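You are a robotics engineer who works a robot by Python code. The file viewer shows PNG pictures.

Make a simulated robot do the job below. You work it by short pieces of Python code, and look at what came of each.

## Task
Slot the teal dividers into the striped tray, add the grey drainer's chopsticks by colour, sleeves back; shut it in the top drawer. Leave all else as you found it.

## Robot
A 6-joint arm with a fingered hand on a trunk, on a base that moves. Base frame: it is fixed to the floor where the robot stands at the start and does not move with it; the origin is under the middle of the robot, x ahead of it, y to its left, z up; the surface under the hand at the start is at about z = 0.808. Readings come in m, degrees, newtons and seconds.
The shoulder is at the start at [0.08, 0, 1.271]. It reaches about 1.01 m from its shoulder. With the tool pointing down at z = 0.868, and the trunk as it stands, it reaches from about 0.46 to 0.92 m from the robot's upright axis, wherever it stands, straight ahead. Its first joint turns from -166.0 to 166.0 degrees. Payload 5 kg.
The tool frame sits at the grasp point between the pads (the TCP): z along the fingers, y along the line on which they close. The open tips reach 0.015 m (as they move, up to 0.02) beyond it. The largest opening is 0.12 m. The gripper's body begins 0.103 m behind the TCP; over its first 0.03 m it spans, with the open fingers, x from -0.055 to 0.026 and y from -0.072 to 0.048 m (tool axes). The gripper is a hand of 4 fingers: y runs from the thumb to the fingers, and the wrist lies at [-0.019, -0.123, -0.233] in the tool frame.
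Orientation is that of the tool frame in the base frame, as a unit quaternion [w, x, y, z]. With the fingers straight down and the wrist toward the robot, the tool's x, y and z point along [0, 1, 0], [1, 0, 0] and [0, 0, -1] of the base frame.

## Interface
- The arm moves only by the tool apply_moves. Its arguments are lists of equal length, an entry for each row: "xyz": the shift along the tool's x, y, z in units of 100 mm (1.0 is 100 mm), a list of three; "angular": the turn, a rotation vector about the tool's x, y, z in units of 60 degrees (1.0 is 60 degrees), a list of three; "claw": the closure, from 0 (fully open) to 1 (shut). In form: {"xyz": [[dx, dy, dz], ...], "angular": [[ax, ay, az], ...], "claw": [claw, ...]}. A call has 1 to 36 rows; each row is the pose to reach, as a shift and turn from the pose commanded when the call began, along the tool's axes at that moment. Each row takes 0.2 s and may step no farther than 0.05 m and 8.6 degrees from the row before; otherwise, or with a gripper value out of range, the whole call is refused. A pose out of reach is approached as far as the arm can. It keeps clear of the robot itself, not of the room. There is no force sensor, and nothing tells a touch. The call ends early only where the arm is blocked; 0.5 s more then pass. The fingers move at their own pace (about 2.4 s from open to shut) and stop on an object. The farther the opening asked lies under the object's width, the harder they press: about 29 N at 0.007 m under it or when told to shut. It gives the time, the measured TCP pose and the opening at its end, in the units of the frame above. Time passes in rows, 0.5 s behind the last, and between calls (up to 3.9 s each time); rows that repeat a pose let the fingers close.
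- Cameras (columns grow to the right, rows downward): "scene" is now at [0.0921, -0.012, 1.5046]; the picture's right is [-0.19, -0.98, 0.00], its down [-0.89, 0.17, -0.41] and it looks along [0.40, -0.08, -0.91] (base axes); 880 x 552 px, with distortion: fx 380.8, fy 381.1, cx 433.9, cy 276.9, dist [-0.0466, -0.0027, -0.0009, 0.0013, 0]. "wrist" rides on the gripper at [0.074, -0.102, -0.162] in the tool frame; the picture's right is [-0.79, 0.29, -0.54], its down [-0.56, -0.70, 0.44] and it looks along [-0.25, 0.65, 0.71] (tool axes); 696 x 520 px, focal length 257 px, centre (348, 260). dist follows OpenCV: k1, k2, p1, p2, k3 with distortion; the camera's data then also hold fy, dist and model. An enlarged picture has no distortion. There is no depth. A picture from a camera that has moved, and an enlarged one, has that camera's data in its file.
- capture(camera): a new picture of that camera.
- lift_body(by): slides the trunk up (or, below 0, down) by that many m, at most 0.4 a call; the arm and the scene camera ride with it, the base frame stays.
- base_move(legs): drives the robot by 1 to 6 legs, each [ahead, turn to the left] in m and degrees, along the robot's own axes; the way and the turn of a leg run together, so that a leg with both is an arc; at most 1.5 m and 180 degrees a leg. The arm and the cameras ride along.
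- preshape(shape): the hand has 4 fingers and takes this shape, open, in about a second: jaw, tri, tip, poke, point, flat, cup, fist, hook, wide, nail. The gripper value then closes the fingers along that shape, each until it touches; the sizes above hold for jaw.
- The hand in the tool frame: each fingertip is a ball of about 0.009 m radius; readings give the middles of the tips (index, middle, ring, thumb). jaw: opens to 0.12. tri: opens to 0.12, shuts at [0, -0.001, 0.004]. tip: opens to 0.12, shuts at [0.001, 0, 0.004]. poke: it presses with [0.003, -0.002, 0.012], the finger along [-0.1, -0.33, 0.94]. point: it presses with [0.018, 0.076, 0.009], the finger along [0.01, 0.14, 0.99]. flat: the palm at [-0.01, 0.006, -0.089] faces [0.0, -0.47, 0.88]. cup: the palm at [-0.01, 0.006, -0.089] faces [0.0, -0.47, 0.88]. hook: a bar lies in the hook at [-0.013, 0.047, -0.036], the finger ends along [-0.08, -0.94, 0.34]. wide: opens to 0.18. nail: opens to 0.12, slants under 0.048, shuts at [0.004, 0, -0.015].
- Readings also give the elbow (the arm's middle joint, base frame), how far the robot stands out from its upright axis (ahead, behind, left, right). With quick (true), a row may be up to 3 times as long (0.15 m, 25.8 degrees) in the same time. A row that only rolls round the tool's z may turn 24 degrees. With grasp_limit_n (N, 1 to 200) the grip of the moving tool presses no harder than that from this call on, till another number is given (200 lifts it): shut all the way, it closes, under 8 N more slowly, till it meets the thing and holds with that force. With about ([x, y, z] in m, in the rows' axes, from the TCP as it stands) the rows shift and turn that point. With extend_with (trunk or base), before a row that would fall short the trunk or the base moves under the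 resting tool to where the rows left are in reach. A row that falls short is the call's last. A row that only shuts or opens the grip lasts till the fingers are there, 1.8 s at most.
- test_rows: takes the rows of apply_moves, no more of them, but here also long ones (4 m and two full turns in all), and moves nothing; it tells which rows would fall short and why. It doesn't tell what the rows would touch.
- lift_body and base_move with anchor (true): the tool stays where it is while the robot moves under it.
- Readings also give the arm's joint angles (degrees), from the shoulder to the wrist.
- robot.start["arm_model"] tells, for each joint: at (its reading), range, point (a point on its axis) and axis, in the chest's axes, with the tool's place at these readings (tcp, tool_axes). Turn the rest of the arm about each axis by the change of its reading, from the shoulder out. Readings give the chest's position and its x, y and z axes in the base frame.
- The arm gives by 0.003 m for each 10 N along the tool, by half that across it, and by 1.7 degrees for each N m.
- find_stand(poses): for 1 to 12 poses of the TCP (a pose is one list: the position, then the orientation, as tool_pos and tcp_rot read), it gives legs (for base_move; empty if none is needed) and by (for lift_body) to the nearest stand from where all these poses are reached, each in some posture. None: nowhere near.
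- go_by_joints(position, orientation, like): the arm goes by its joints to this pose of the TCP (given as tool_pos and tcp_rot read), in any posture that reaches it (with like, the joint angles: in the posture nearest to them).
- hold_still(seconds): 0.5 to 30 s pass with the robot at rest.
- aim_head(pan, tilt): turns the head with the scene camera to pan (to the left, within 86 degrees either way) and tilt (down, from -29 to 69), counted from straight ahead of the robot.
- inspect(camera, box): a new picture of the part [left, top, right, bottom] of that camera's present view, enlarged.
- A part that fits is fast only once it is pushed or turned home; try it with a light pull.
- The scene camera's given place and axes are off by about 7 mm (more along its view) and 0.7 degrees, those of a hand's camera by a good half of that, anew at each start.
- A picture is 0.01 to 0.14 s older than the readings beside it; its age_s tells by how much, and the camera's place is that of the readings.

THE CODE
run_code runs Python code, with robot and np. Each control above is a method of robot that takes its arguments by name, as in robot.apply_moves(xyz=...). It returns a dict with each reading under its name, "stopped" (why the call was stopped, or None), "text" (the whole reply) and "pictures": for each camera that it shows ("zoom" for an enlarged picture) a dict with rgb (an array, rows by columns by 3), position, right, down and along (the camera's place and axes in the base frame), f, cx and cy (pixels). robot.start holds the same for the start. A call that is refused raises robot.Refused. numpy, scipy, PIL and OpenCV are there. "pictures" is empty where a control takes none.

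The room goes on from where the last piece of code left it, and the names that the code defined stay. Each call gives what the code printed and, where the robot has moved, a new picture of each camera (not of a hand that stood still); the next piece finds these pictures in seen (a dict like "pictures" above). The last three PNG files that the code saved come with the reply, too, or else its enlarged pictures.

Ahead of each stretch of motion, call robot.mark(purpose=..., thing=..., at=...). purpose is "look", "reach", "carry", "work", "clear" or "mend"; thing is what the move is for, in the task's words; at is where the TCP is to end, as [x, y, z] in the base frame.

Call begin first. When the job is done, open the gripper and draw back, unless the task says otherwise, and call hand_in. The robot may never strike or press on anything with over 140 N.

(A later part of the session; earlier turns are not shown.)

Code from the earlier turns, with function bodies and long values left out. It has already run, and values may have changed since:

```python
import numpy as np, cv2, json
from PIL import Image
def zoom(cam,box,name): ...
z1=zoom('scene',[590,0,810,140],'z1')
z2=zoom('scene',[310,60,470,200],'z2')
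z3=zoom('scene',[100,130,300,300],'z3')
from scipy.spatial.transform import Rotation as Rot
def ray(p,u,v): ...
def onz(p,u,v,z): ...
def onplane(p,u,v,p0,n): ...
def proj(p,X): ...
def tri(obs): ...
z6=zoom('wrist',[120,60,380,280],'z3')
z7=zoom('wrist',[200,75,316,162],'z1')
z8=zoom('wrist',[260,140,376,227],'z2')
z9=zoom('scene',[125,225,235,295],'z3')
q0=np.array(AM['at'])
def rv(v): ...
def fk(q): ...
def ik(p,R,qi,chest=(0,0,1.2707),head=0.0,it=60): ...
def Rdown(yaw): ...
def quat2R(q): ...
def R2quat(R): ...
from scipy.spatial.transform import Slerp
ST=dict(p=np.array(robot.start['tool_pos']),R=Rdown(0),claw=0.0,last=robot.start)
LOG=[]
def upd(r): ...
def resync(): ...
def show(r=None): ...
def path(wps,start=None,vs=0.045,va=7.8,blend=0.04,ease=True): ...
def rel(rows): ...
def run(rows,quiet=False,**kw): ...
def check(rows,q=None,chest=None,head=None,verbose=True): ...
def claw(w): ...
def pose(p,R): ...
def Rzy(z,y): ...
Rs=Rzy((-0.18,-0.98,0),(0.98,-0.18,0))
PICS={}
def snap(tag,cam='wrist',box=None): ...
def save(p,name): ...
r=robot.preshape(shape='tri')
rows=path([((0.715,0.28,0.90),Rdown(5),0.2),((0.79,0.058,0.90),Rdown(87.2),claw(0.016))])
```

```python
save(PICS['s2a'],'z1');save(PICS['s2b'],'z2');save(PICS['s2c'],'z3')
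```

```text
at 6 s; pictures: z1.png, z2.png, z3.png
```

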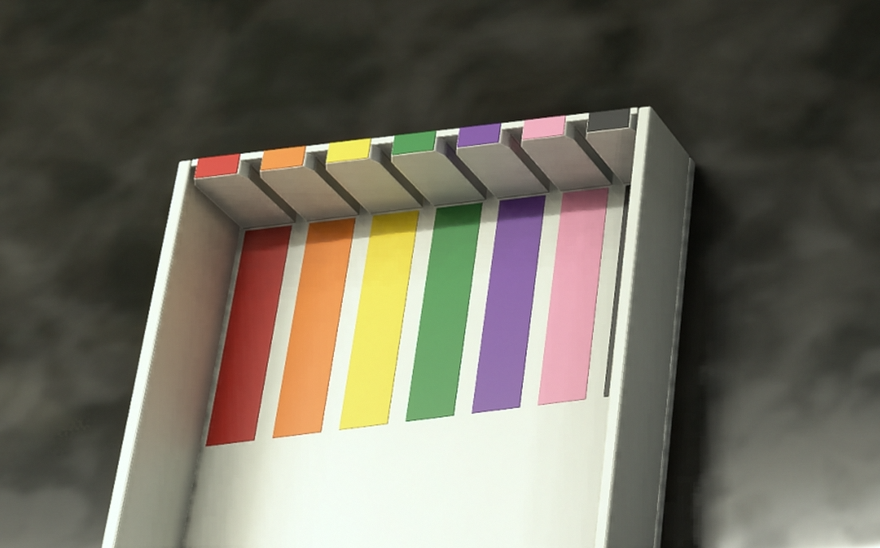

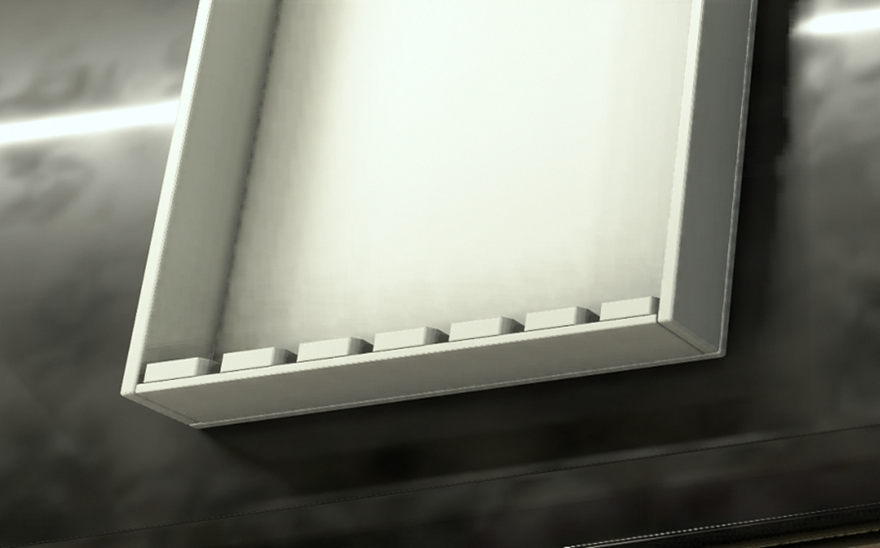

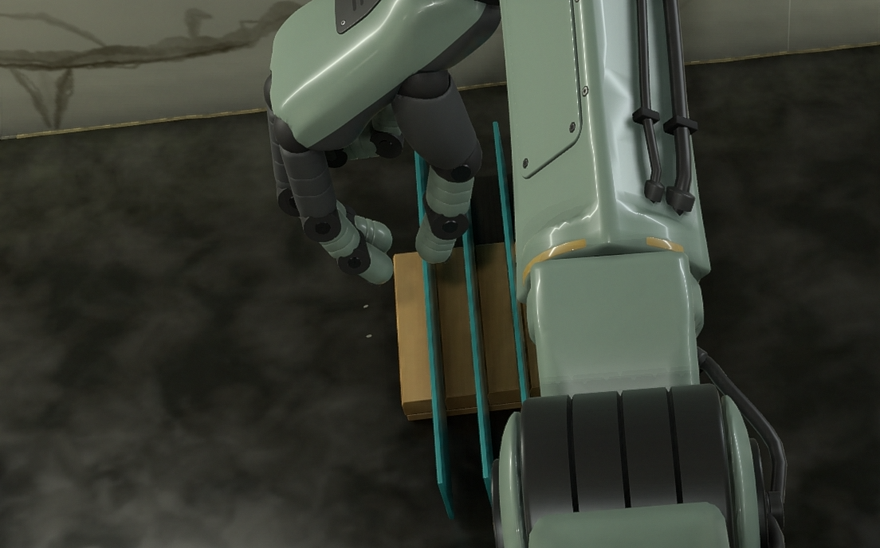

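```python
save(PICS['w2d'],'z1');save(PICS['w2e'],'z2');save(PICS['s2d'],'z3')
```

```text
at 6 s; pictures: z1.png, z2.png, z3.png
```

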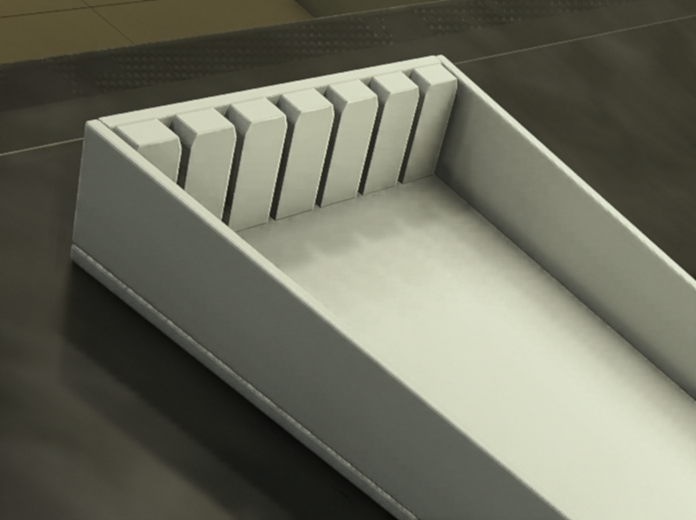

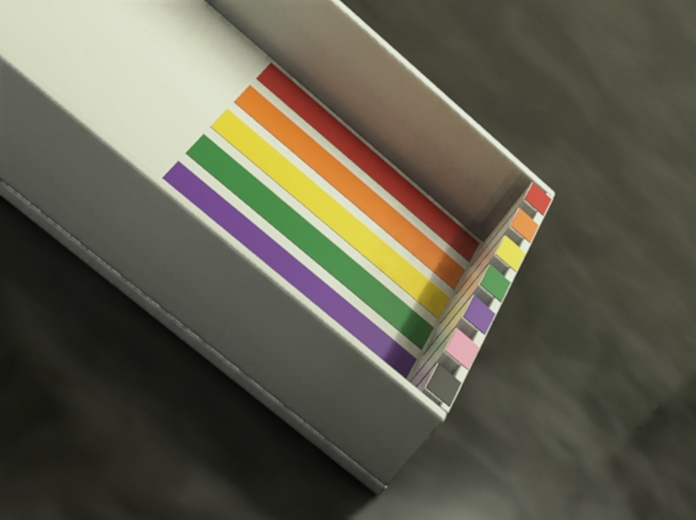

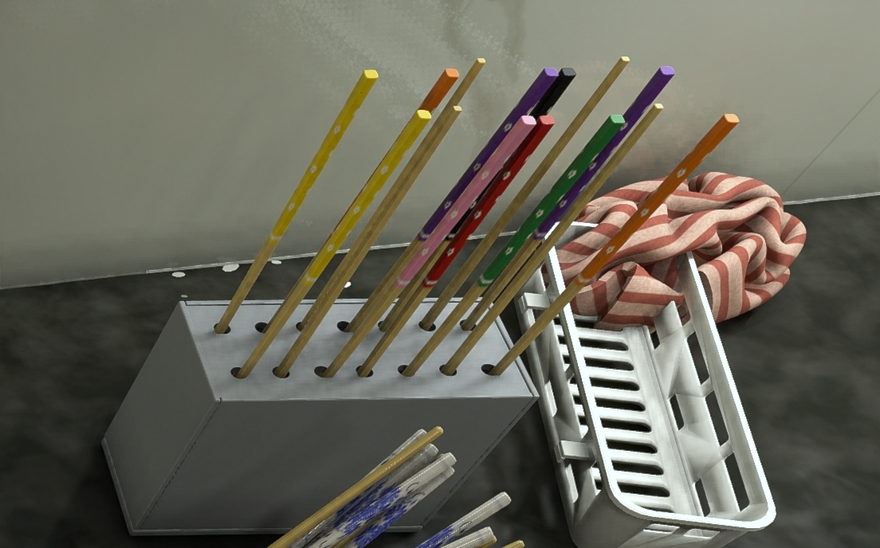

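```python
from scipy.optimize import least_squares
def tagp(p,cam,view): p['cam']=cam; p['view']=view; return p
for p in (z1,z2,z3,z9): tagp(p,'scene','s0')
for p in (z6,z7,z8): tagp(p,'wrist','w0')
for k,p in PICS.items(): p['view']=k[:2]
P=PICS
def corr(p,c,v=None):
    """apply mount correction c (3 shift,3 rotvec; camera axes) and per-view correction v (base axes)"""
    Rc=np.stack([p['right'],p['down'],p['along']],1); U,_,Vt=np.linalg.svd(Rc); Rc=U@Vt
    pos=np.array(p['position'])+Rc@c[:3]; Rc=Rc@rv(c[3:6])
    if v is not None: pos=pos+v[:3]; Rc=rv(v[3:])@Rc
    q=dict(p); q['position']=pos; q['right'],q['down'],q['along']=Rc.T; return q
names=['tx','ty','tyaw','z0','tL','tW','tH','tF','pitch','sw','sx','pw','px0','px1','pz','dx','dy','dyaw','dL','dtop','dbot','dp']
x0=dict(tx=0.635,ty=0.424,tyaw=-0.052,z0=0.808,tL=0.295,tW=0.16,tH=0.033,tF=0.003,pitch=0.0225,sw=0.016,sx=0.045,pw=0.0142,px0=0.137,px1=0.145,pz=0.032,dx=0.80,dy=-0.01,dyaw=-0.049,dL=0.283,dtop=0.842,dbot=0.814,dp=0.0263)
def TP(m,a,b,c):
    cs,sn=np.cos(m['tyaw']),np.sin(m['tyaw']); return np.array([m['tx']+cs*a-sn*b,m['ty']+sn*a+cs*b,m['z0']+c])
def DP(m,a,b,z):
    cs,sn=np.cos(m['dyaw']),np.sin(m['dyaw']); return np.array([m['dx']+cs*a-sn*b,m['dy']+sn*a+cs*b,z])
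def stripe(i,s): return lambda m:TP(m,m['sx'],(3-i)*m['pitch']+s*m['sw']/2,m['tF'])
def patch(i,f,s): return lambda m:TP(m,m['px1'] if f else m['px0'],(3-i)*m['pitch']+s*m['pw']/2,m['pz'])
def tc(a,b,top): return lambda m:TP(m,a*m['tL']/2,b*m['tW']/2,m['tH'] if top else 0.0005)
def dv(i,a,top,off=0): return lambda m:DP(m,a*m['dL']/2,(2.5-i)*m['dp']+off,m['dtop'] if top else m['dbot'])
OB=[]
def add(p,f,u,v,s=1.5): OB.append((p,f,u,v,s))
def addS(p,l):
    for k,(u,v) in enumerate(l): add(p,stripe(k//2,1-2*(k%2)),u,v)
addS(z6,[(66,220),(113,253),(131,268),(177,299),(193,313),(237,343),(253,355),(295,383),(311,396),(350,421),(365,434),(403,459),(417,470),(453,495)])
addS(P['s2a'],[(206,446),(255,441),(273,438),(321,432),(339,430),(388,424),(406,421),(454,416),(472,413),(520,407),(538,405),(586,399)])
addS(P['w2e'],[(271,62),(257,78),(249,85),(234,102),(226,109),(211,127),(203,134),(186,153),(179,161),(163,178)])
addS(z3,[(327,259),(350,257),(358,255),(381,252)])
def addP(p,i,l):
    for (f,s),(u,v) in zip([(0,1),(1,1),(0,-1),(1,-1)],l): add(p,patch(i,f,s),u,v)
for i,l in enumerate([[(117,97),(150,86),(197,165),(229,152)],[(243,203),(274,189),(320,268),(349,254)],[(367,304),(394,288),(440,366),(464,350)],[(481,401),(504,384),(553,461),(575,443)]]): addP(z7,i,l)
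addP(z8,4,[(234,105),(256,87),(305,163),(322,145)]); addP(z8,5,[(344,198),(361,176),(411,252),(427,231)])
for i,l in enumerate([[(141,44),(169,35),(200,91),(226,82)],[(234,112),(259,104),(289,160),(312,149)],[(322,182),(345,171),(375,224),(396,213)],[(406,246),(426,235),(455,288),(473,276)],[(486,309),(503,295),(533,347),(550,335)],[(561,367),(576,353),(606,405),(620,391)]]): addP(P['w1a'],i,l)
addP(P['s2a'],0,[(195,178),(198,158),(237,173),(240,153)]); addP(P['s2a'],1,[(260,171),(264,151),(303,166),(306,146)]); addP(P['s2a'],4,[(457,147),(460,127),(499,143),(501,123)])
for p,a,b,t,u,v in [(P['s2a'],1,1,1,180,161),(P['s2a'],1,-1,1,650,107),(P['s2b'],-1,1,1,121,395),(P['s2b'],-1,-1,1,671,321),(z9,-1,1,1,91,431),(z9,-1,-1,1,721,351),(P['w2d'],-1,-1,1,87,122),(P['w2d'],-1,1,1,441,56),(P['w2e'],1,1,1,555,193),(P['w2e'],1,-1,1,445,418),(z7,1,1,1,113,57),(z8,1,-1,1,552,338),(P['s2b'],-1,1,0,191,427),(P['s2b'],-1,-1,0,724,356),(P['w2d'],-1,-1,0,71,258),(P['w2e'],1,-1,0,383,492)]: add(p,tc(a,b,t),u,v,2.5)
for i,(u,v) in enumerate([(408,80),(270,209),(103,366)]): add(P['w2a'],dv(i,-1,1),u,v,2)
for i,(u,v) in enumerate([(391,182),(266,303),(121,450)]): add(P['w2a'],dv(i,-1,0,-0.0015),u,v,2)
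for i,(u,v) in enumerate([(474,122),(467,266),(458,432)]): add(P['w2b'],dv(i,1,1),u,v,2)
for i,(u,v) in enumerate([(348,134),(333,266)]): add(P['w2b'],dv(i,1,0,-0.0015),u,v,3)
for i,(u,v) in enumerate([(270,107),(311,103),(351,99),(391,95),(431,91),(471,87)]): add(z2,dv(i,1,1),u,v)
for i,(u,v) in enumerate([(294,452),(339,447),(385,441),(430,436),(475,431),(521,426)]): add(z2,dv(i,-1,1),u,v,2)
for i,(u,v) in enumerate([(305,491),(349,486),(393,481),(437,476),(481,471),(525,466)]): add(z2,dv(i,-1,0),u,v)
ft=np.array(ST['last']['fingertips']); FT=(P['w2']['tR']@ft.T).T+P['w2']['tp']
print('tips nominal',proj(P['w2c'],FT).round(0),proj(P['s2c'],FT).round(0))
add(P['w2c'],lambda m:FT[0],245,241,4); add(P['w2c'],lambda m:FT[1],353,311,4)
add(P['s2c'],lambda m:FT[0],378,269,2); add(P['s2c'],lambda m:FT[3],432,248,2)
def solve(OB,x0,names,verbose=True):
    views=sorted({o[0]['view'] for o in OB})
    n=len(names)
    def unpack(x):
        m=dict(x0); m.update(zip(names,x[:n])); return m,{'wrist':x[n:n+6],'scene':x[n+6:n+12]},{v:x[n+12+6*i:n+18+6*i] for i,v in enumerate(views)}
    def res(x,raw=False):
        m,c,V=unpack(x); out=[]; cache={}
        for p,f,u,v,s in OB:
            if id(p) not in cache: cache[id(p)]=corr(p,c[p['cam']],V[p['view']])
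            e=proj(cache[id(p)],f(m))[0]-(u,v); out+=list(e if raw else e/s)
        if raw: return np.array(out).reshape(-1,2)
        out+=list(c['wrist']/np.r_[[0.003]*3,[0.006]*3])+list(c['scene']/np.r_[[0.006]*3,[0.01]*3])
        for v in views: out+=list(V[v]/np.r_[[0.0005]*3,[0.0015]*3])
        out.append((m['z0']-0.808)/0.001)
        return np.array(out)
    x=np.r_[[x0[k] for k in names],np.zeros(12+6*len(views))]
    s=least_squares(res,x,x_scale=1e-3,loss='soft_l1',f_scale=2)
    m,c,V=unpack(s.x); sd=np.sqrt(np.diag(np.linalg.pinv(s.jac.T@s.jac)))
    if verbose:
        print({k:(round(float(m[k]),4),round(float(sd[i])*1e3,1)) for i,k in enumerate(names)}); print(c,sd[n:n+12])
        for v in views: print(v,(V[v]*1e3).round(1))
        e=res(s.x,True); print('rms px',np.sqrt((e**2).mean()),'worst',[(i,e[i].round(1)) for i in np.argsort(-np.abs(e).max(1))[:6]])
    return m,c,V
M,CAL,VV=solve(OB,x0,names)
```

```text
tips nominal [[255. 200.]
 [361. 271.]
 [784. 334.]
 [251. 403.]] [[376. 258.]
 [376. 228.]
 [387.  94.]
 [432. 236.]]
{'tx': (0.6398, 1.2), 'ty': (0.4241, 1.2), 'tyaw': (-0.0476, 3.5), 'z0': (0.8101, 1.0), 'tL': (0.2882, 1.1), 'tW': (0.1589, 0.7), 'tH': (0.031, 0.5), 'tF': (0.0035, 0.5), 'pitch': (0.022, 0.1), 'sw': (0.0157, 0.2), 'sx': (0.045, 0.3), 'pw': (0.014, 0.1), 'px0': (0.1359, 0.6), 'px1': (0.1437, 0.6), 'pz': (0.0316, 0.6), 'dx': (0.7954, 0.8), 'dy': (-0.0111, 0.8), 'dyaw': (-0.0525, 3.2), 'dL': (0.2792, 1.4), 'dtop': (0.8524, 1.0), 'dbot': (0.8168, 1.0), 'dp': (0.0259, 0.1)}
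{'wrist': array([-0.001 , -0.0039,  0.0047,  0.0062,  0.0095,  0.003 ]), 'scene': array([-0.0004, -0.0067,  0.002 ,  0.0001, -0.0012,  0.002 ])} [0.0008 0.0009 0.0016 0.0024 0.0024 0.0026 0.0025 0.0026 0.0036 0.0023 0.0024 0.0032]
s0 [-0.  -0.   0.1  0.2 -0.  -0.2]
s2 [ 0.1  0.  -0.1 -0.2  0.   0.1]
w0 [-0.1  0.3 -0.6 -0.5  1.1  0.7]
w1 [-0.1 -0.1  0.3  0.  -0.6  0.4]
w2 [ 0.2  0.4  0.1  1.1  0.4 -1.4]
rms px 0.9921651612012605 worst [(np.int64(112), array([4.2, 0.3])), (np.int64(68), array([-0.2,  3.9])), (np.int64(35), array([-3.6,  3.4])), (np.int64(145), array([ 1. , -3.5])), (np.int64(83), array([-0.8, -2.9])), (np.int64(115), array([-2.8,  2. ]))]
at 6 s; pictures: none, as the robot has not moved
```

```python
def C(p): return corr(p,CAL[p['cam']])
def totool(X,p=None):
    return ST['mR'].T@(np.array(X)-ST['mp']) if p is None else p['tR'].T@(np.array(X)-p['tp'])
save(snap('s2f','scene',[310,110,380,156]),'z1'); P['s2f']['view']='s2'
for n,a,b in [('thumb dip',(236,466),(450,226)),('index dip',(264,117),(352,265))]:
    X,e=tri([(C(P['w2c']),*a),(C(P['s2c']),*b)]); print(n,totool(X),e)
im=P['w2a']['rgb'][170:270,240:374]; Image.fromarray(im).resize((804,600),Image.LANCZOS).save('z2.png')
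save(snap('w2g','wrist',[200,290,340,395]),'z3')
print([onz(C(P['w2a']),u,v,M['dtop']) for u,v in [(262,215),(277,202)]])
```

```text
thumb dip [ 0.0118 -0.0309 -0.0208] [0.0004807765338647324, 0.00048077653386468345]
index dip [ 0.0213  0.0265 -0.0099] [0.00044802739376207615, 0.00044802739376219525]
[array([0.6577, 0.033 , 0.8524]), array([0.6579, 0.0355, 0.8524])]
at 6 s; pictures: z1.png, z2.png, z3.png
```

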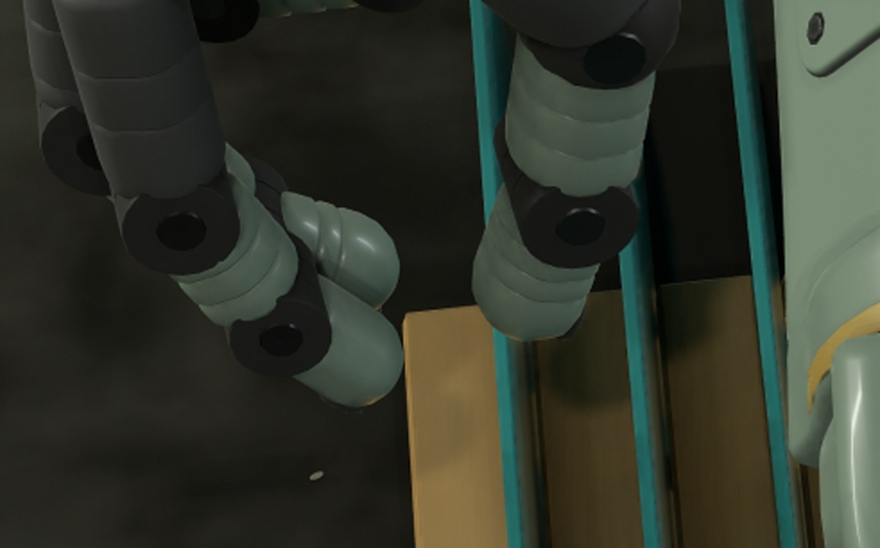

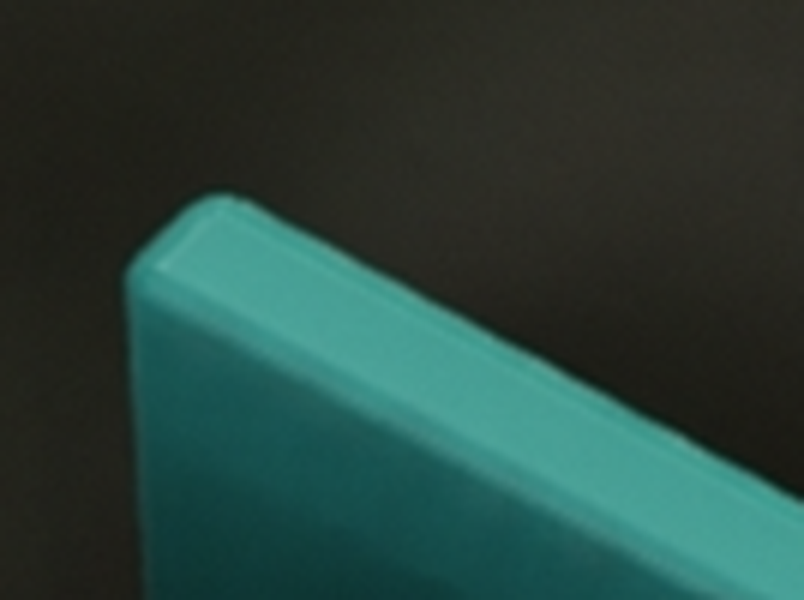

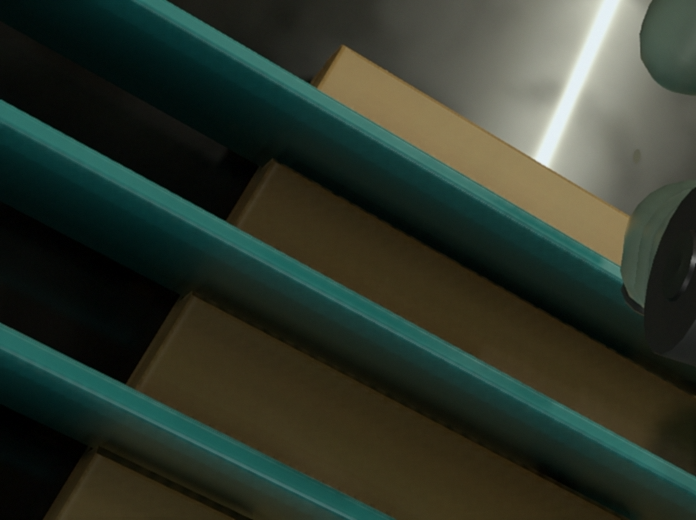

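```python
print(robot.capture(camera='wrist')['text'])
g=DP(M,0,2.5*M['dp'],0.852); yawD=90+np.degrees(M['dyaw'])
robot.mark(purpose='reach',thing='teal divider',at=g.tolist())
rows=path([(g+[-0.0005,0,0.016],Rdown(yawD),None)],vs=0.02)
rows=[(p,R,claw(0.008)) for p,R,c in rows]
run(rows); print(ST['last']['fingertips'])
save(snap('w3c','wrist',[290,260,406,347]),'z1'); save(snap('s3c','scene',[315,125,385,171]),'z2')
save(snap('w3a','wrist',[70,160,210,265]),'z3'); snap('w3b','wrist',[390,360,530,465])
```

```text
taken
t 7.0 pos [0.7987, 0.0531, 0.8665] dpos mm [ 0.4 -0.4 -1.5] drot [-0.11  0.23  0.03] w 0.0072 q [5.9, 50.6, 0.0, 55.5, 38.3, -104.8, -82.3] chest [0.0595, -0.0003, 1.2699] stop None
[[0.0113, 0.0133, 0.0049], [-0.0121, 0.0132, 0.0045], [-0.0328, -0.008, -0.065], [0.0, -0.0141, 0.0039]]
at 7 s; pictures: scene, wrist, z1.png, z2.png, z3.png
```

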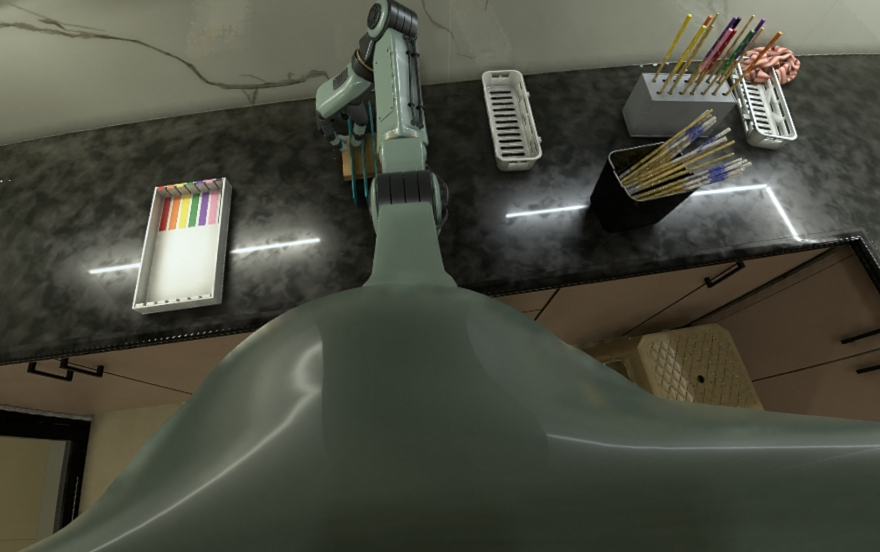

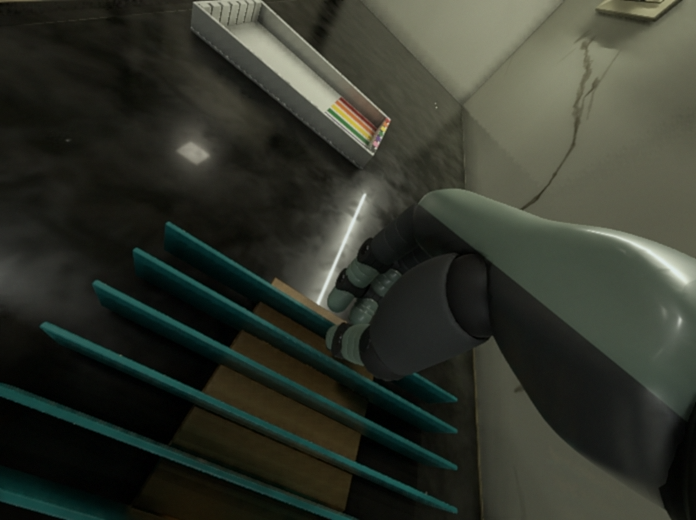

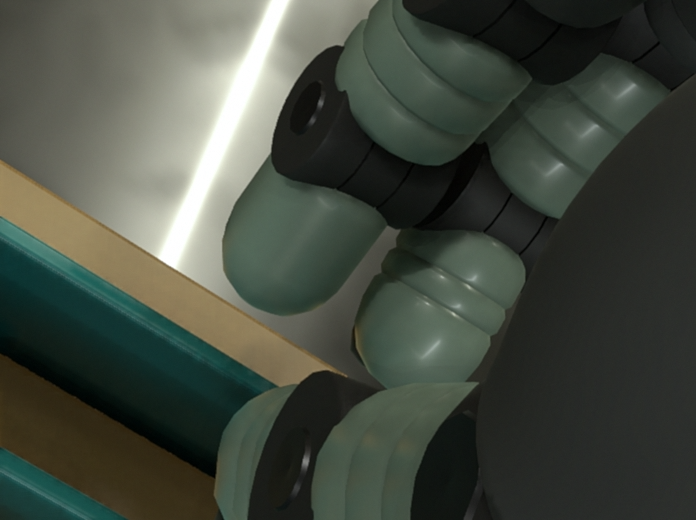

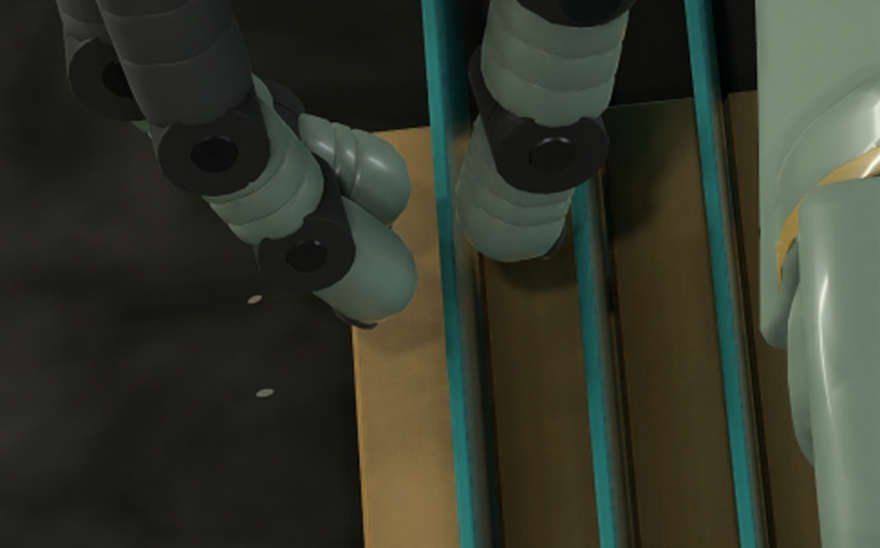

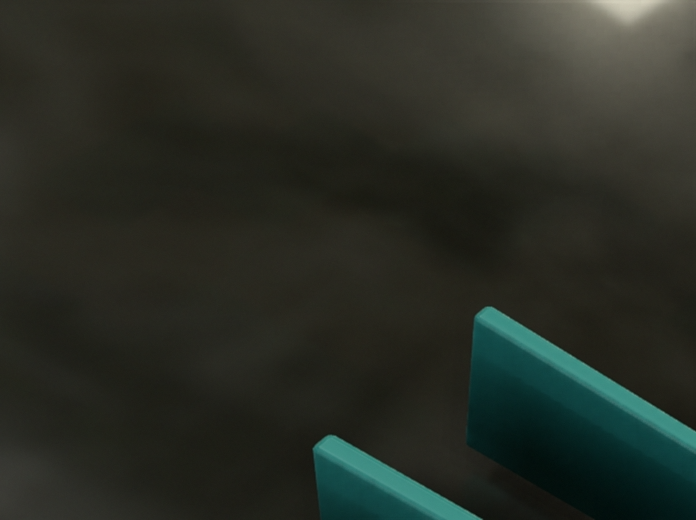

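```python
for k,p in PICS.items(): p['view']=k[:2]
save(P['w3b'],'z1')
ft=np.array(ST['last']['fingertips']); FT3=(ST['mR']@ft.T).T+ST['mp']
print(proj(C(P['w3c']),FT3).round(0),proj(C(P['s3c']),FT3).round(0))
print(proj(C(P['w3a']),[dv(0,-1,1)(M),dv(1,-1,1)(M),dv(0,-1,0,-0.0015)(M)]).round(0), proj(C(P['w3b']),[dv(0,1,1)(M),dv(1,1,1)(M),dv(2,1,1)(M)]).round(0))
print(proj(C(P['s3c']),[DP(M,a,k*M['dp'],M['dtop']) for k in (2.5,1.5) for a in (0.02,0,-0.04)]).round(0))
```

```text
[[282. 250.]
 [420. 338.]
 [934. 416.]
 [291. 474.]] [[ 372.  282.]
 [ 367.  187.]
 [ 394. -201.]
 [ 512.  216.]]
[[491. 311.]
 [333. 440.]
 [472. 445.]] [[332. 193.]
 [332. 348.]
 [332. 528.]]
[[441. 185.]
 [447. 263.]
 [458. 425.]
 [575. 170.]
 [581. 248.]
 [595. 409.]]
at 7 s; pictures: z1.png
```

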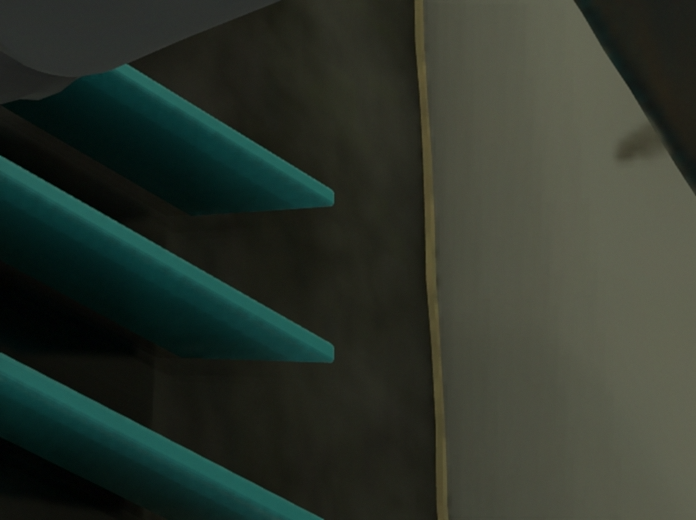

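```python
RD=Rdown(yawD)
g=DP(M,0,2.5*M['dp'],0.852)+[-0.0005,0.0003,0]
rows=[(g+[0,0,dz],RD,claw(0.0048)) for dz in (0.011,0.005,0.001,0)]+[(g,RD,claw(0.0048)),(g,RD,1.0)]
run(rows); print(ST['last']['fingertips'])
save(snap('s4c','scene',[315,125,385,171]),'z2')
robot.mark(purpose='carry',thing='teal divider',at=[0.637,0.369,0.847])
rows=path([(g+[0,0,0.035],RD,1.0)],vs=0.012)
run(rows); print(ST['last']['fingertips'])
save(snap('w4a','wrist',[110,190,226,277]),'z1'); save(snap('w4b','wrist',[390,345,506,432]),'z3')
```

```text
t 9.3 pos [0.7994, 0.0533, 0.8501] dpos mm [ 1.1 -0.5 -1.9] drot [-0.11  0.23  0.03] w 0.0001 q [5.9, 50.1, 0.0, 53.9, 38.0, -103.2, -83.6] chest [0.0597, -0.0003, 1.2699] stop None
[[0.0097, 0.0077, 0.0041], [-0.0083, 0.0074, 0.0043], [-0.033, -0.008, -0.0735], [0.0002, -0.0066, 0.0026]]
t 10.6 pos [0.799, 0.053, 0.8858] dpos mm [ 0.7 -0.8 -1.2] drot [-0.11  0.23  0.03] w 0.0001 q [5.9, 51.3, 0.0, 57.4, 38.8, -106.8, -80.6] chest [0.0596, -0.0003, 1.2699] stop None
[[0.0104, 0.0074, 0.0037], [-0.012, 0.0078, 0.0036], [-0.0335, -0.0041, -0.0781], [0.0002, -0.0066, 0.0026]]
at 11 s; pictures: scene, wrist, z2.png, z1.png, z3.png
```

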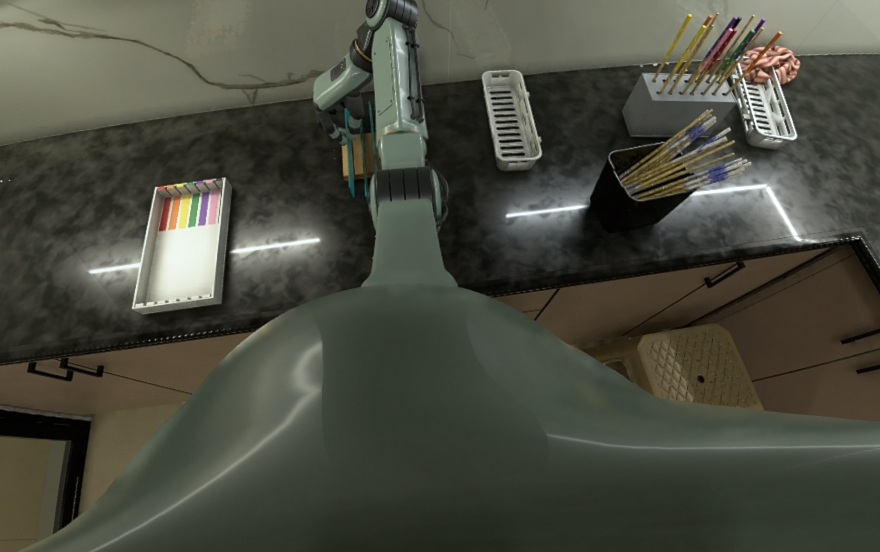

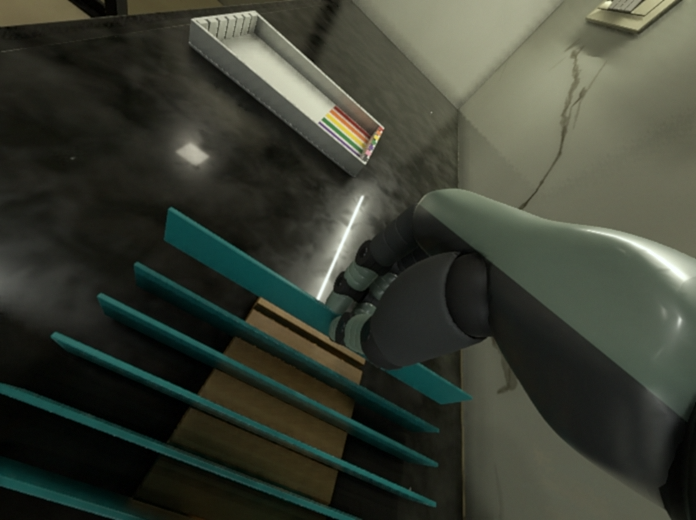

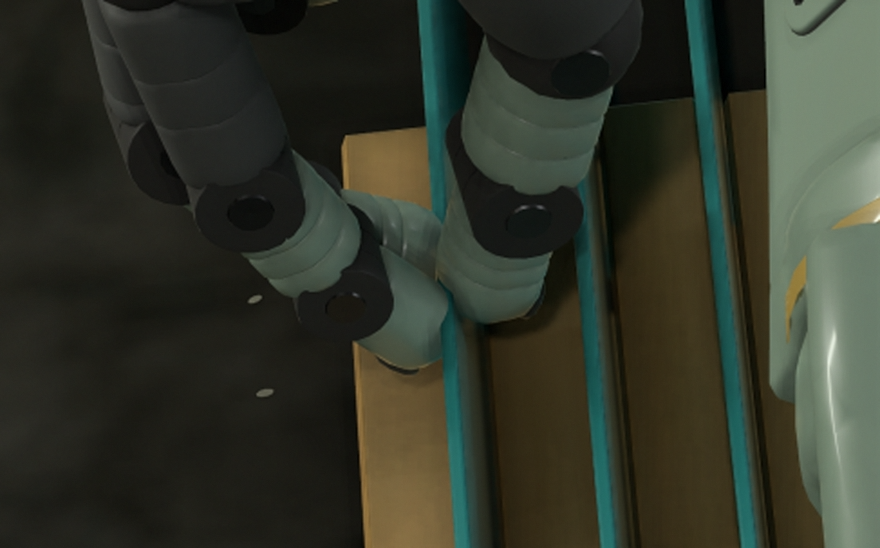

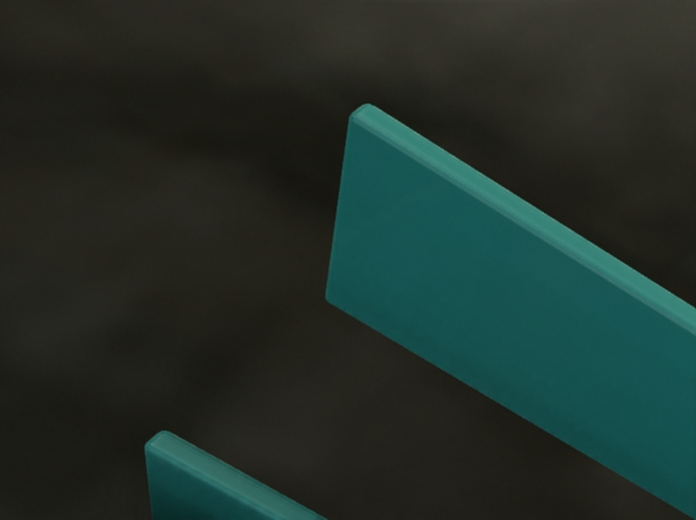

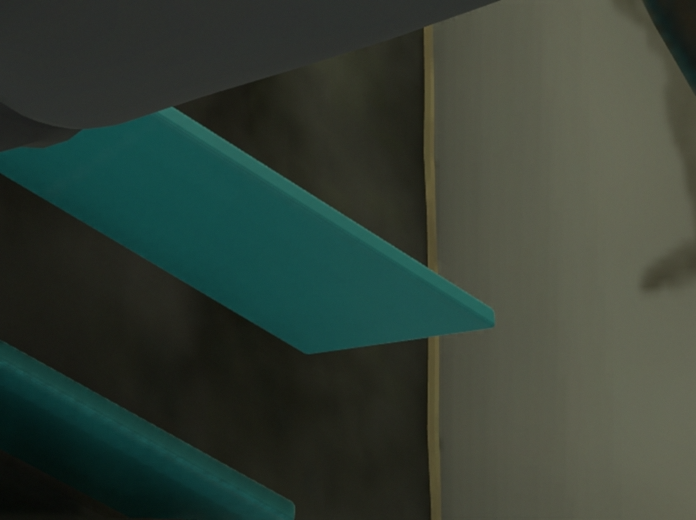

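```python
save(snap('s4a','scene',[325,165,395,211]),'z1'); save(snap('s4b','scene',[320,75,390,121]),'z2')
DL,DH,DT=0.2792,0.0356,0.003
def fitdiv(obs,verbose=True,x=None,cal=None):
    # divider pose in the tool frame; local: a along tool x (+ = near end), b along tool y, c down from the top edge
    def pts(x,l): return x[:3]+rv(x[3:6])@np.array(l)
    def res(x):
        out=[]
        for p,(a,b,c),u,v in obs:
            X=p['tR']@pts(x,(a*DL/2,b*DT/2,c*DH))+p['tp']
            out+=list((proj(C(p),X)[0]-(u,v))/(2 if p['cam']=='wrist' else 4))
        out.append((pts(x,(0,0,0.003))[1]-0.0005)/0.0007)
        return np.array(out)
    s=least_squares(res,np.zeros(6),x_scale=1e-3); x=s.x
    if verbose: print('div in tool mm',(x[:3]*1e3).round(1),'deg',np.degrees(x[3:]).round(2),'res',s.fun.round(1))
    return x
xd=fitdiv([(P['w4a'],(1,-1,0),349,117),(P['w4a'],(1,-1,1),326,300),(P['w4b'],(-1,-1,0),495,326),(P['w4b'],(-1,-1,1),307,354)])
for k in ('s4a','s4b'):
    print(proj(C(P[k]),[ST['mR']@(xd[:3]+rv(xd[3:])@np.array([a*DL/2,0,c*DH]))+ST['mp'] for a in (1,-1) for c in (0,1)]).round(0))
```

```text
div in tool mm [ 2.   1.1 -3.2] deg [ 2.73 -0.76  0.23] res [-0.1 -0.5  0.2  0.7  0.7  0.5 -0.8 -0.4  0.7]
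[[ 319.  272.]
 [ 370.  395.]
 [ 247. -894.]
 [ 295. -744.]]
[[ 388. 1315.]
 [ 438. 1433.]
 [ 319.  187.]
 [ 365.  332.]]
at 11 s; pictures: z1.png, z2.png
```

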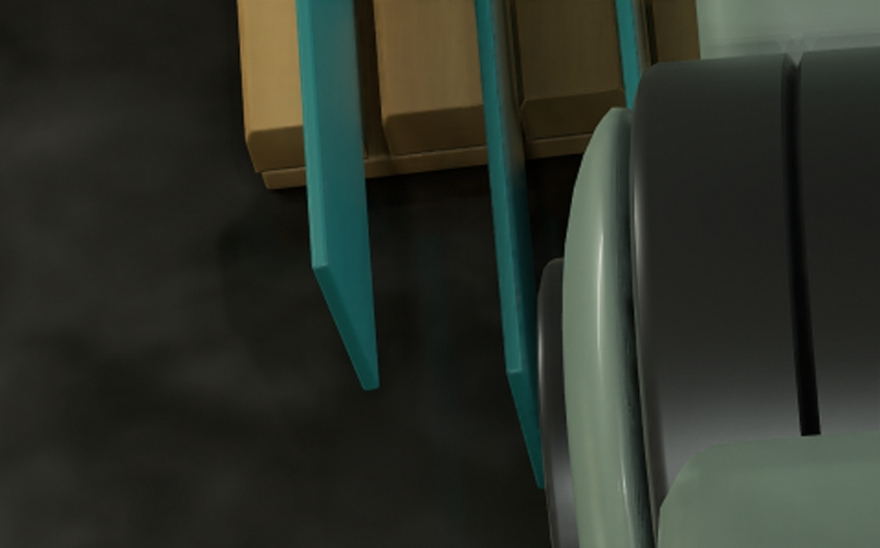

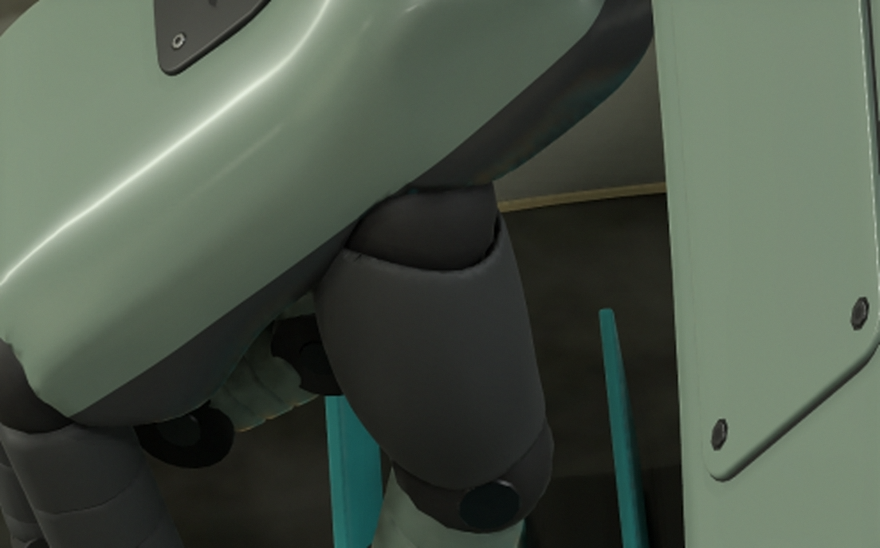

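```python
def tool_for_div(M,xd,slot,hbot,da=0,db=0,pitch=0,dyaw=0):
    """tool pose that puts the held divider over slot (0=left..5=right), its bottom edge hbot above the tray's underside; pitch>0: far end lower"""
    Rd=Rdown(90+np.degrees(M['tyaw'])+dyaw)@rv([0,np.radians(pitch),0])
    bot=TP(M,da,(2.5-slot)*M['pitch']+db,hbot)
    top=bot-Rd@np.array([0,0,DH])
    R=Rd@rv(xd[3:]).T
    return top-R@xd[:3],R
p,R=tool_for_div(M,xd,5,M['pz']+0.007)
print(p)
rows=path([(ST['p']+[-0.003,0.012,0.014],None,1.0),(p+[0.01,-0.03,0.02],R,1.0),(p,R,1.0,0.025)])
check(rows); run(rows)
save(snap('w5a','wrist',[110,180,226,267]),'z1'); save(snap('w5b','wrist',[390,345,506,432]),'z2'); save(snap('s5a','scene',[115,230,255,320]),'z3')
```

```text
[0.6392 0.3682 0.881 ]
n 11 err 0.0 qmin [ -24.   34.    0.   60.   36. -110.  -79.] qmax [   5.   51.    0.   90.   41. -101.  -49.] maxstep 6.6 elbow low [0.3769 0.1071 0.9548]
t 13.4 pos [0.6404, 0.3688, 0.8794] dpos mm [ 1.2  0.6 -1.6] drot [ 0.12 -0.25  0.09] w 0.0001 q [-24.3, 34.0, 0.0, 88.8, 35.8, -100.3, -49.3] chest [0.0596, -0.0002, 1.2699] stop None
at 13 s; pictures: scene, wrist, z1.png, z2.png, z3.png
```

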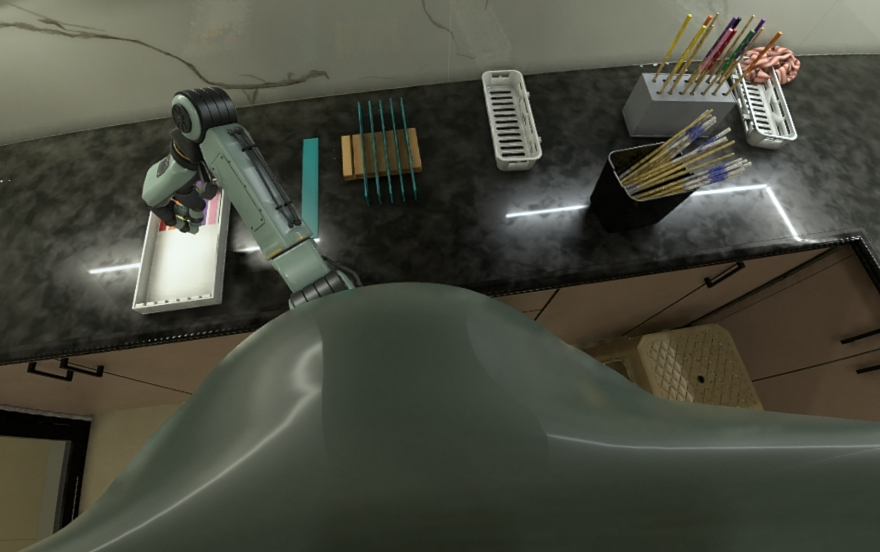

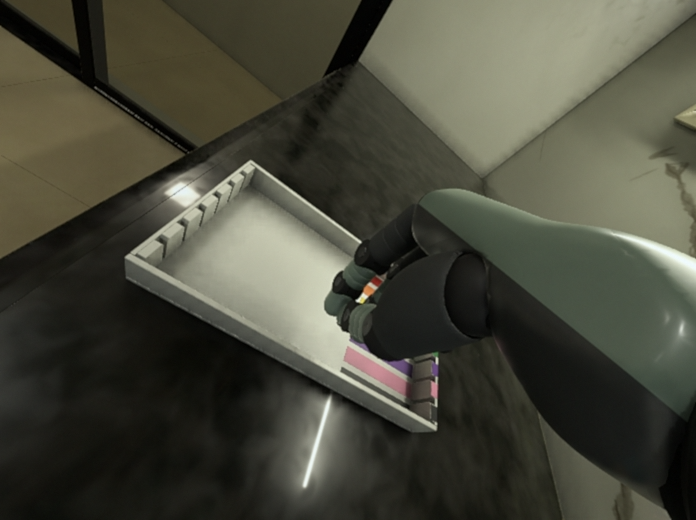

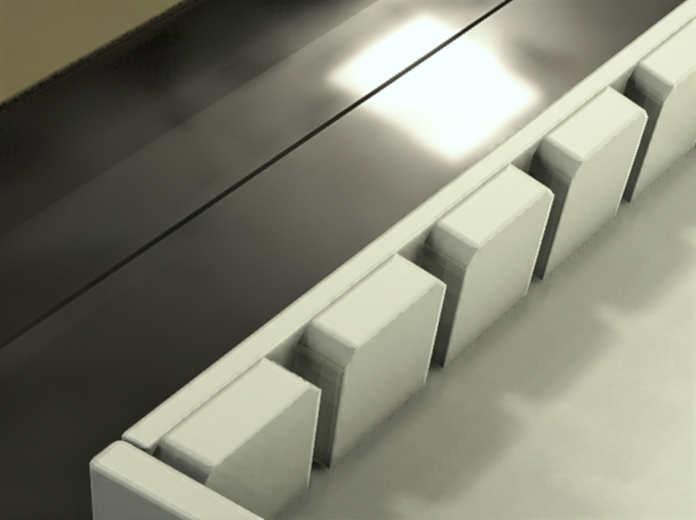

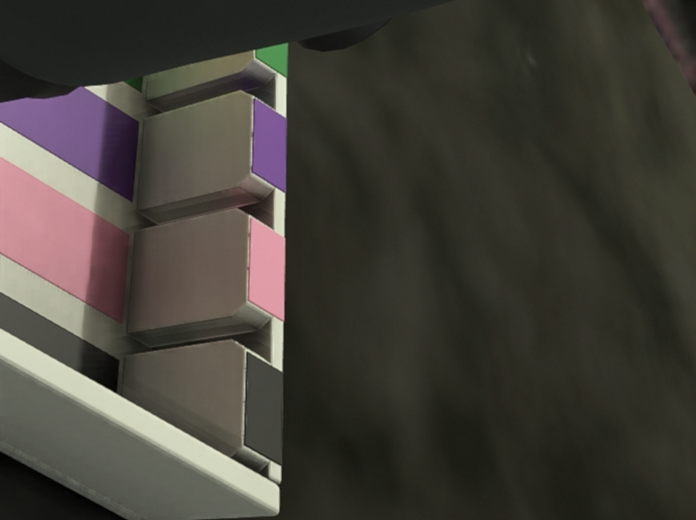

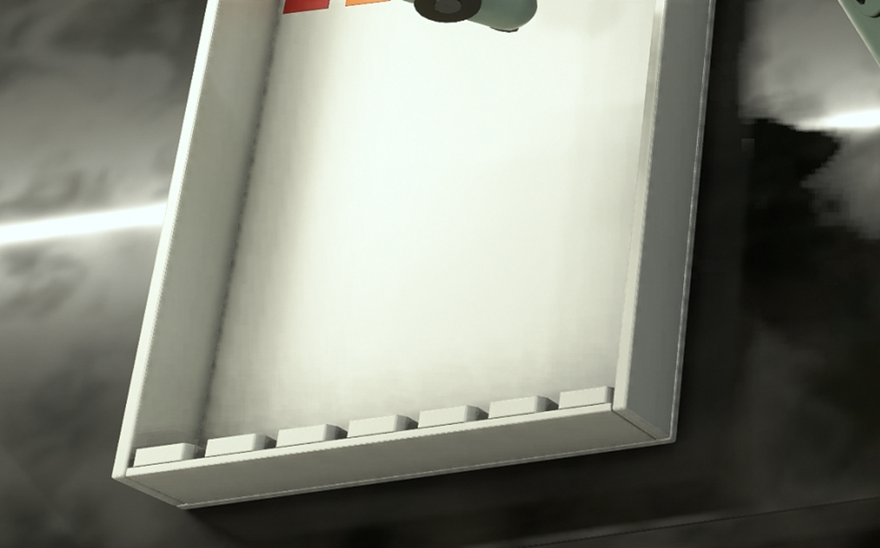

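```python
print(ST['last']['text'])
save(snap('s5b','scene',[260,120,400,250]),'z1'); save(snap('w5c','wrist',[290,250,406,337]),'z2'); save(snap('s5c','scene',[130,150,250,250]),'z3')
```

```text
time: 13.4
tool_pos: [0.6404, 0.3688, 0.8794]
tcp_rot: [-0.004, 0.021, 0.999, 0.025]
gripper_width: 0.0001
shape: tri
fingertips: [[0.0129, 0.0079, 0.0042], [-0.0133, -0.002, -0.0008], [-0.0335, -0.0041, -0.0781], [0.0002, 0.0034, -0.0009]]
joint angles: [-24.3, 34.0, 0.0, 88.8, 35.8, -100.3, -49.3]
elbow: [0.3786, 0.1083, 0.9533]
joints allow a turn about the tool's z of: [130.0, -40.0]
trunk travel left (down, up): [-0.55, 0.29]
robot x, y, heading: [0.0581, -0.0008, 0.0]
stands out: [0.652, 0.296, 0.42, 0.338]
chest position: [0.0596, -0.0002, 1.2699]
chest axes: [[1.0, 0.0, -0.0001], [0.0, 1.0, -0.0001], [0.0001, 0.0001, 1.0]]
head pan, tilt: [-11.1, 65.7]
at 13 s; pictures: z1.png, z2.png, z3.png
```

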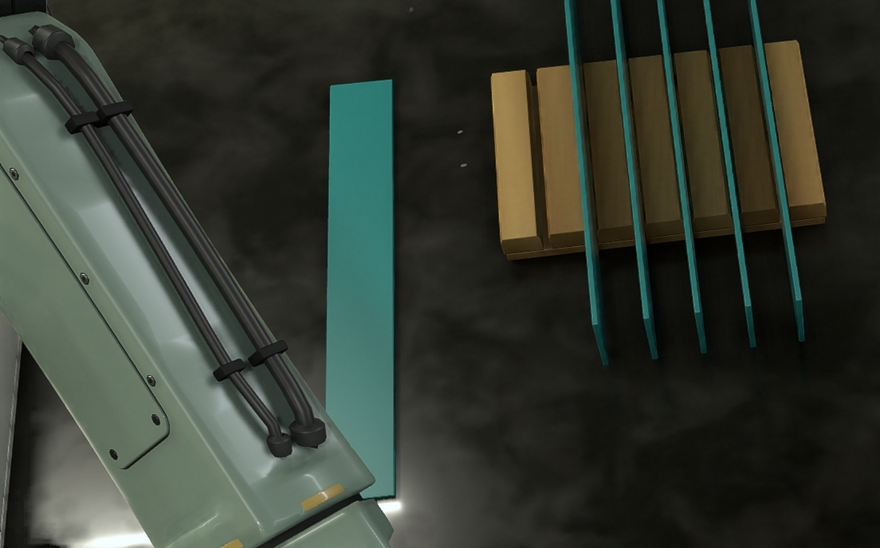

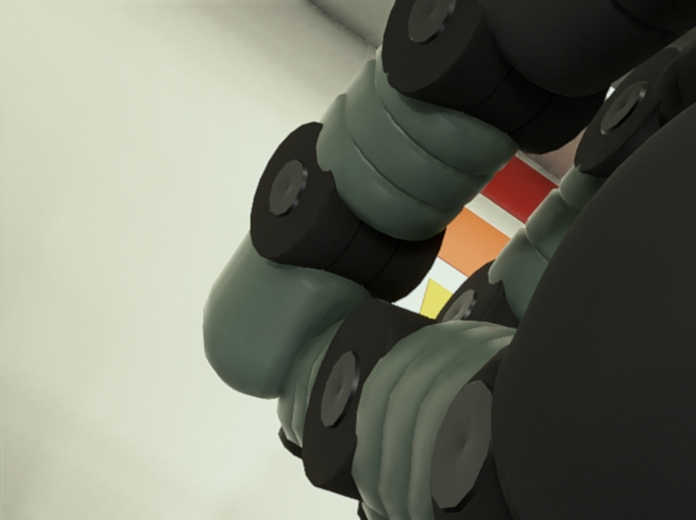

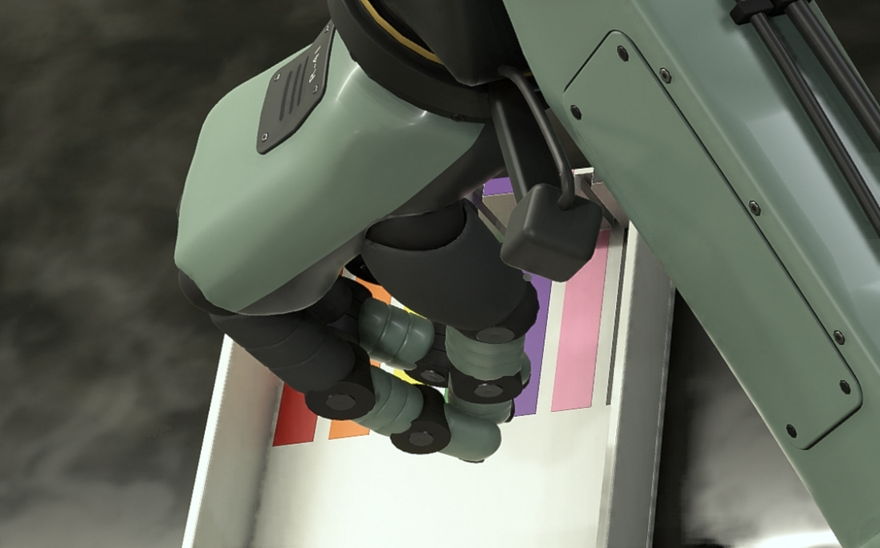

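```python
for k,p in PICS.items(): p['view']=k[:2]
ST['p']=ST['p']+[0.0009,0,-0.0015]
cs=[onz(C(P['s5b']),u,v,0.812) for u,v in [(331,86),(392,80),(396,496)]]
print(cs,np.linalg.norm(cs[0]-cs[1]),np.linalg.norm(cs[2]-cs[1]))
ax=(cs[1]-cs[2]);ax/=np.linalg.norm(ax); lf=np.array([-ax[1],ax[0],0]); fc=(cs[1]+cs[2])/2+lf*0.018; fyaw=np.degrees(np.arctan2(ax[1],ax[0])); print(fc,fyaw)
save(snap('s5d','scene',[140,290,300,390]),'z1'); save(snap('w5d','wrist',[0,200,160,320]),'z2')
def test(wps):
    rows=[(np.array(w[0],float),w[1],0.5) for w in wps]
    r=robot.test_rows(**rel(rows)); print(r['text'])
test([(fc+ax*0.06+[0,0,0.012],Rdown(90+fyaw)),((0.5,0.2,0.8235),Rdown(90+fyaw))])
q,e,pts=ik((0.5,0.2,0.8235),Rdown(90+fyaw),ST['q'],ST['chest']); print(q,e,pts[2])
Rside=Rzy((0.1,1,0),(0,0,-1))
for bx in (-0.12,-0.19,-0.26):
    q=ST['q'].copy(); sl=Slerp([0,1],Rot.from_matrix([Rdown(0),Rside]))
    q,e,pts=ik((0.45,0.15,0.9),Rdown(0),q0,(bx,0,1.27))
    for s in np.linspace(0,1,10): q,e,pts=ik(np.array((0.45,0.15,0.9))*(1-s)+s*np.array((0.365,0.19,0.812)),sl(s).as_matrix(),q,(bx,0,1.27))
    print(bx,q.round(0),e,pts[2],pts[4])
```

```text
[array([0.8856, 0.1674, 0.812 ]), array([0.8833, 0.1323, 0.812 ]), array([0.6031, 0.1495, 0.812 ])] 0.03510587966210257 0.2806973823324717
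[0.7443 0.1589 0.812 ] -3.514683342232532
every row is in reach
fingertips at the last pose, as now bent (base frame): [[0.488, 0.209, 0.82], [0.514, 0.197, 0.825], [0.533, 0.193, 0.902], [0.5, 0.204, 0.825]]
[ -11.5964    7.6041    0.      121.6065   38.9756 -112.5427  -54.0914] 6.700411360270409e-07 [0.2298 0.0183 0.8716]
-0.12 [   6.   -1.    0.  110.   55. -102.  105.] 1.7505404031625662e-09 [-0.0098 -0.0034  0.8623] [ 0.3225 -0.0399  0.9349]
-0.19 [   5.    8.    0.   98.   54. -100.  104.] 2.0044564087257682e-09 [-0.0126 -0.009   0.8731] [ 0.3225 -0.0399  0.9349]
-0.26 [  5.  18.   0.  85.  54. -97. 101.] 2.9722203014804196e-09 [-0.0163 -0.013   0.8956] [ 0.3225 -0.0399  0.9349]
at 13 s; pictures: scene, wrist, z1.png, z2.png
```

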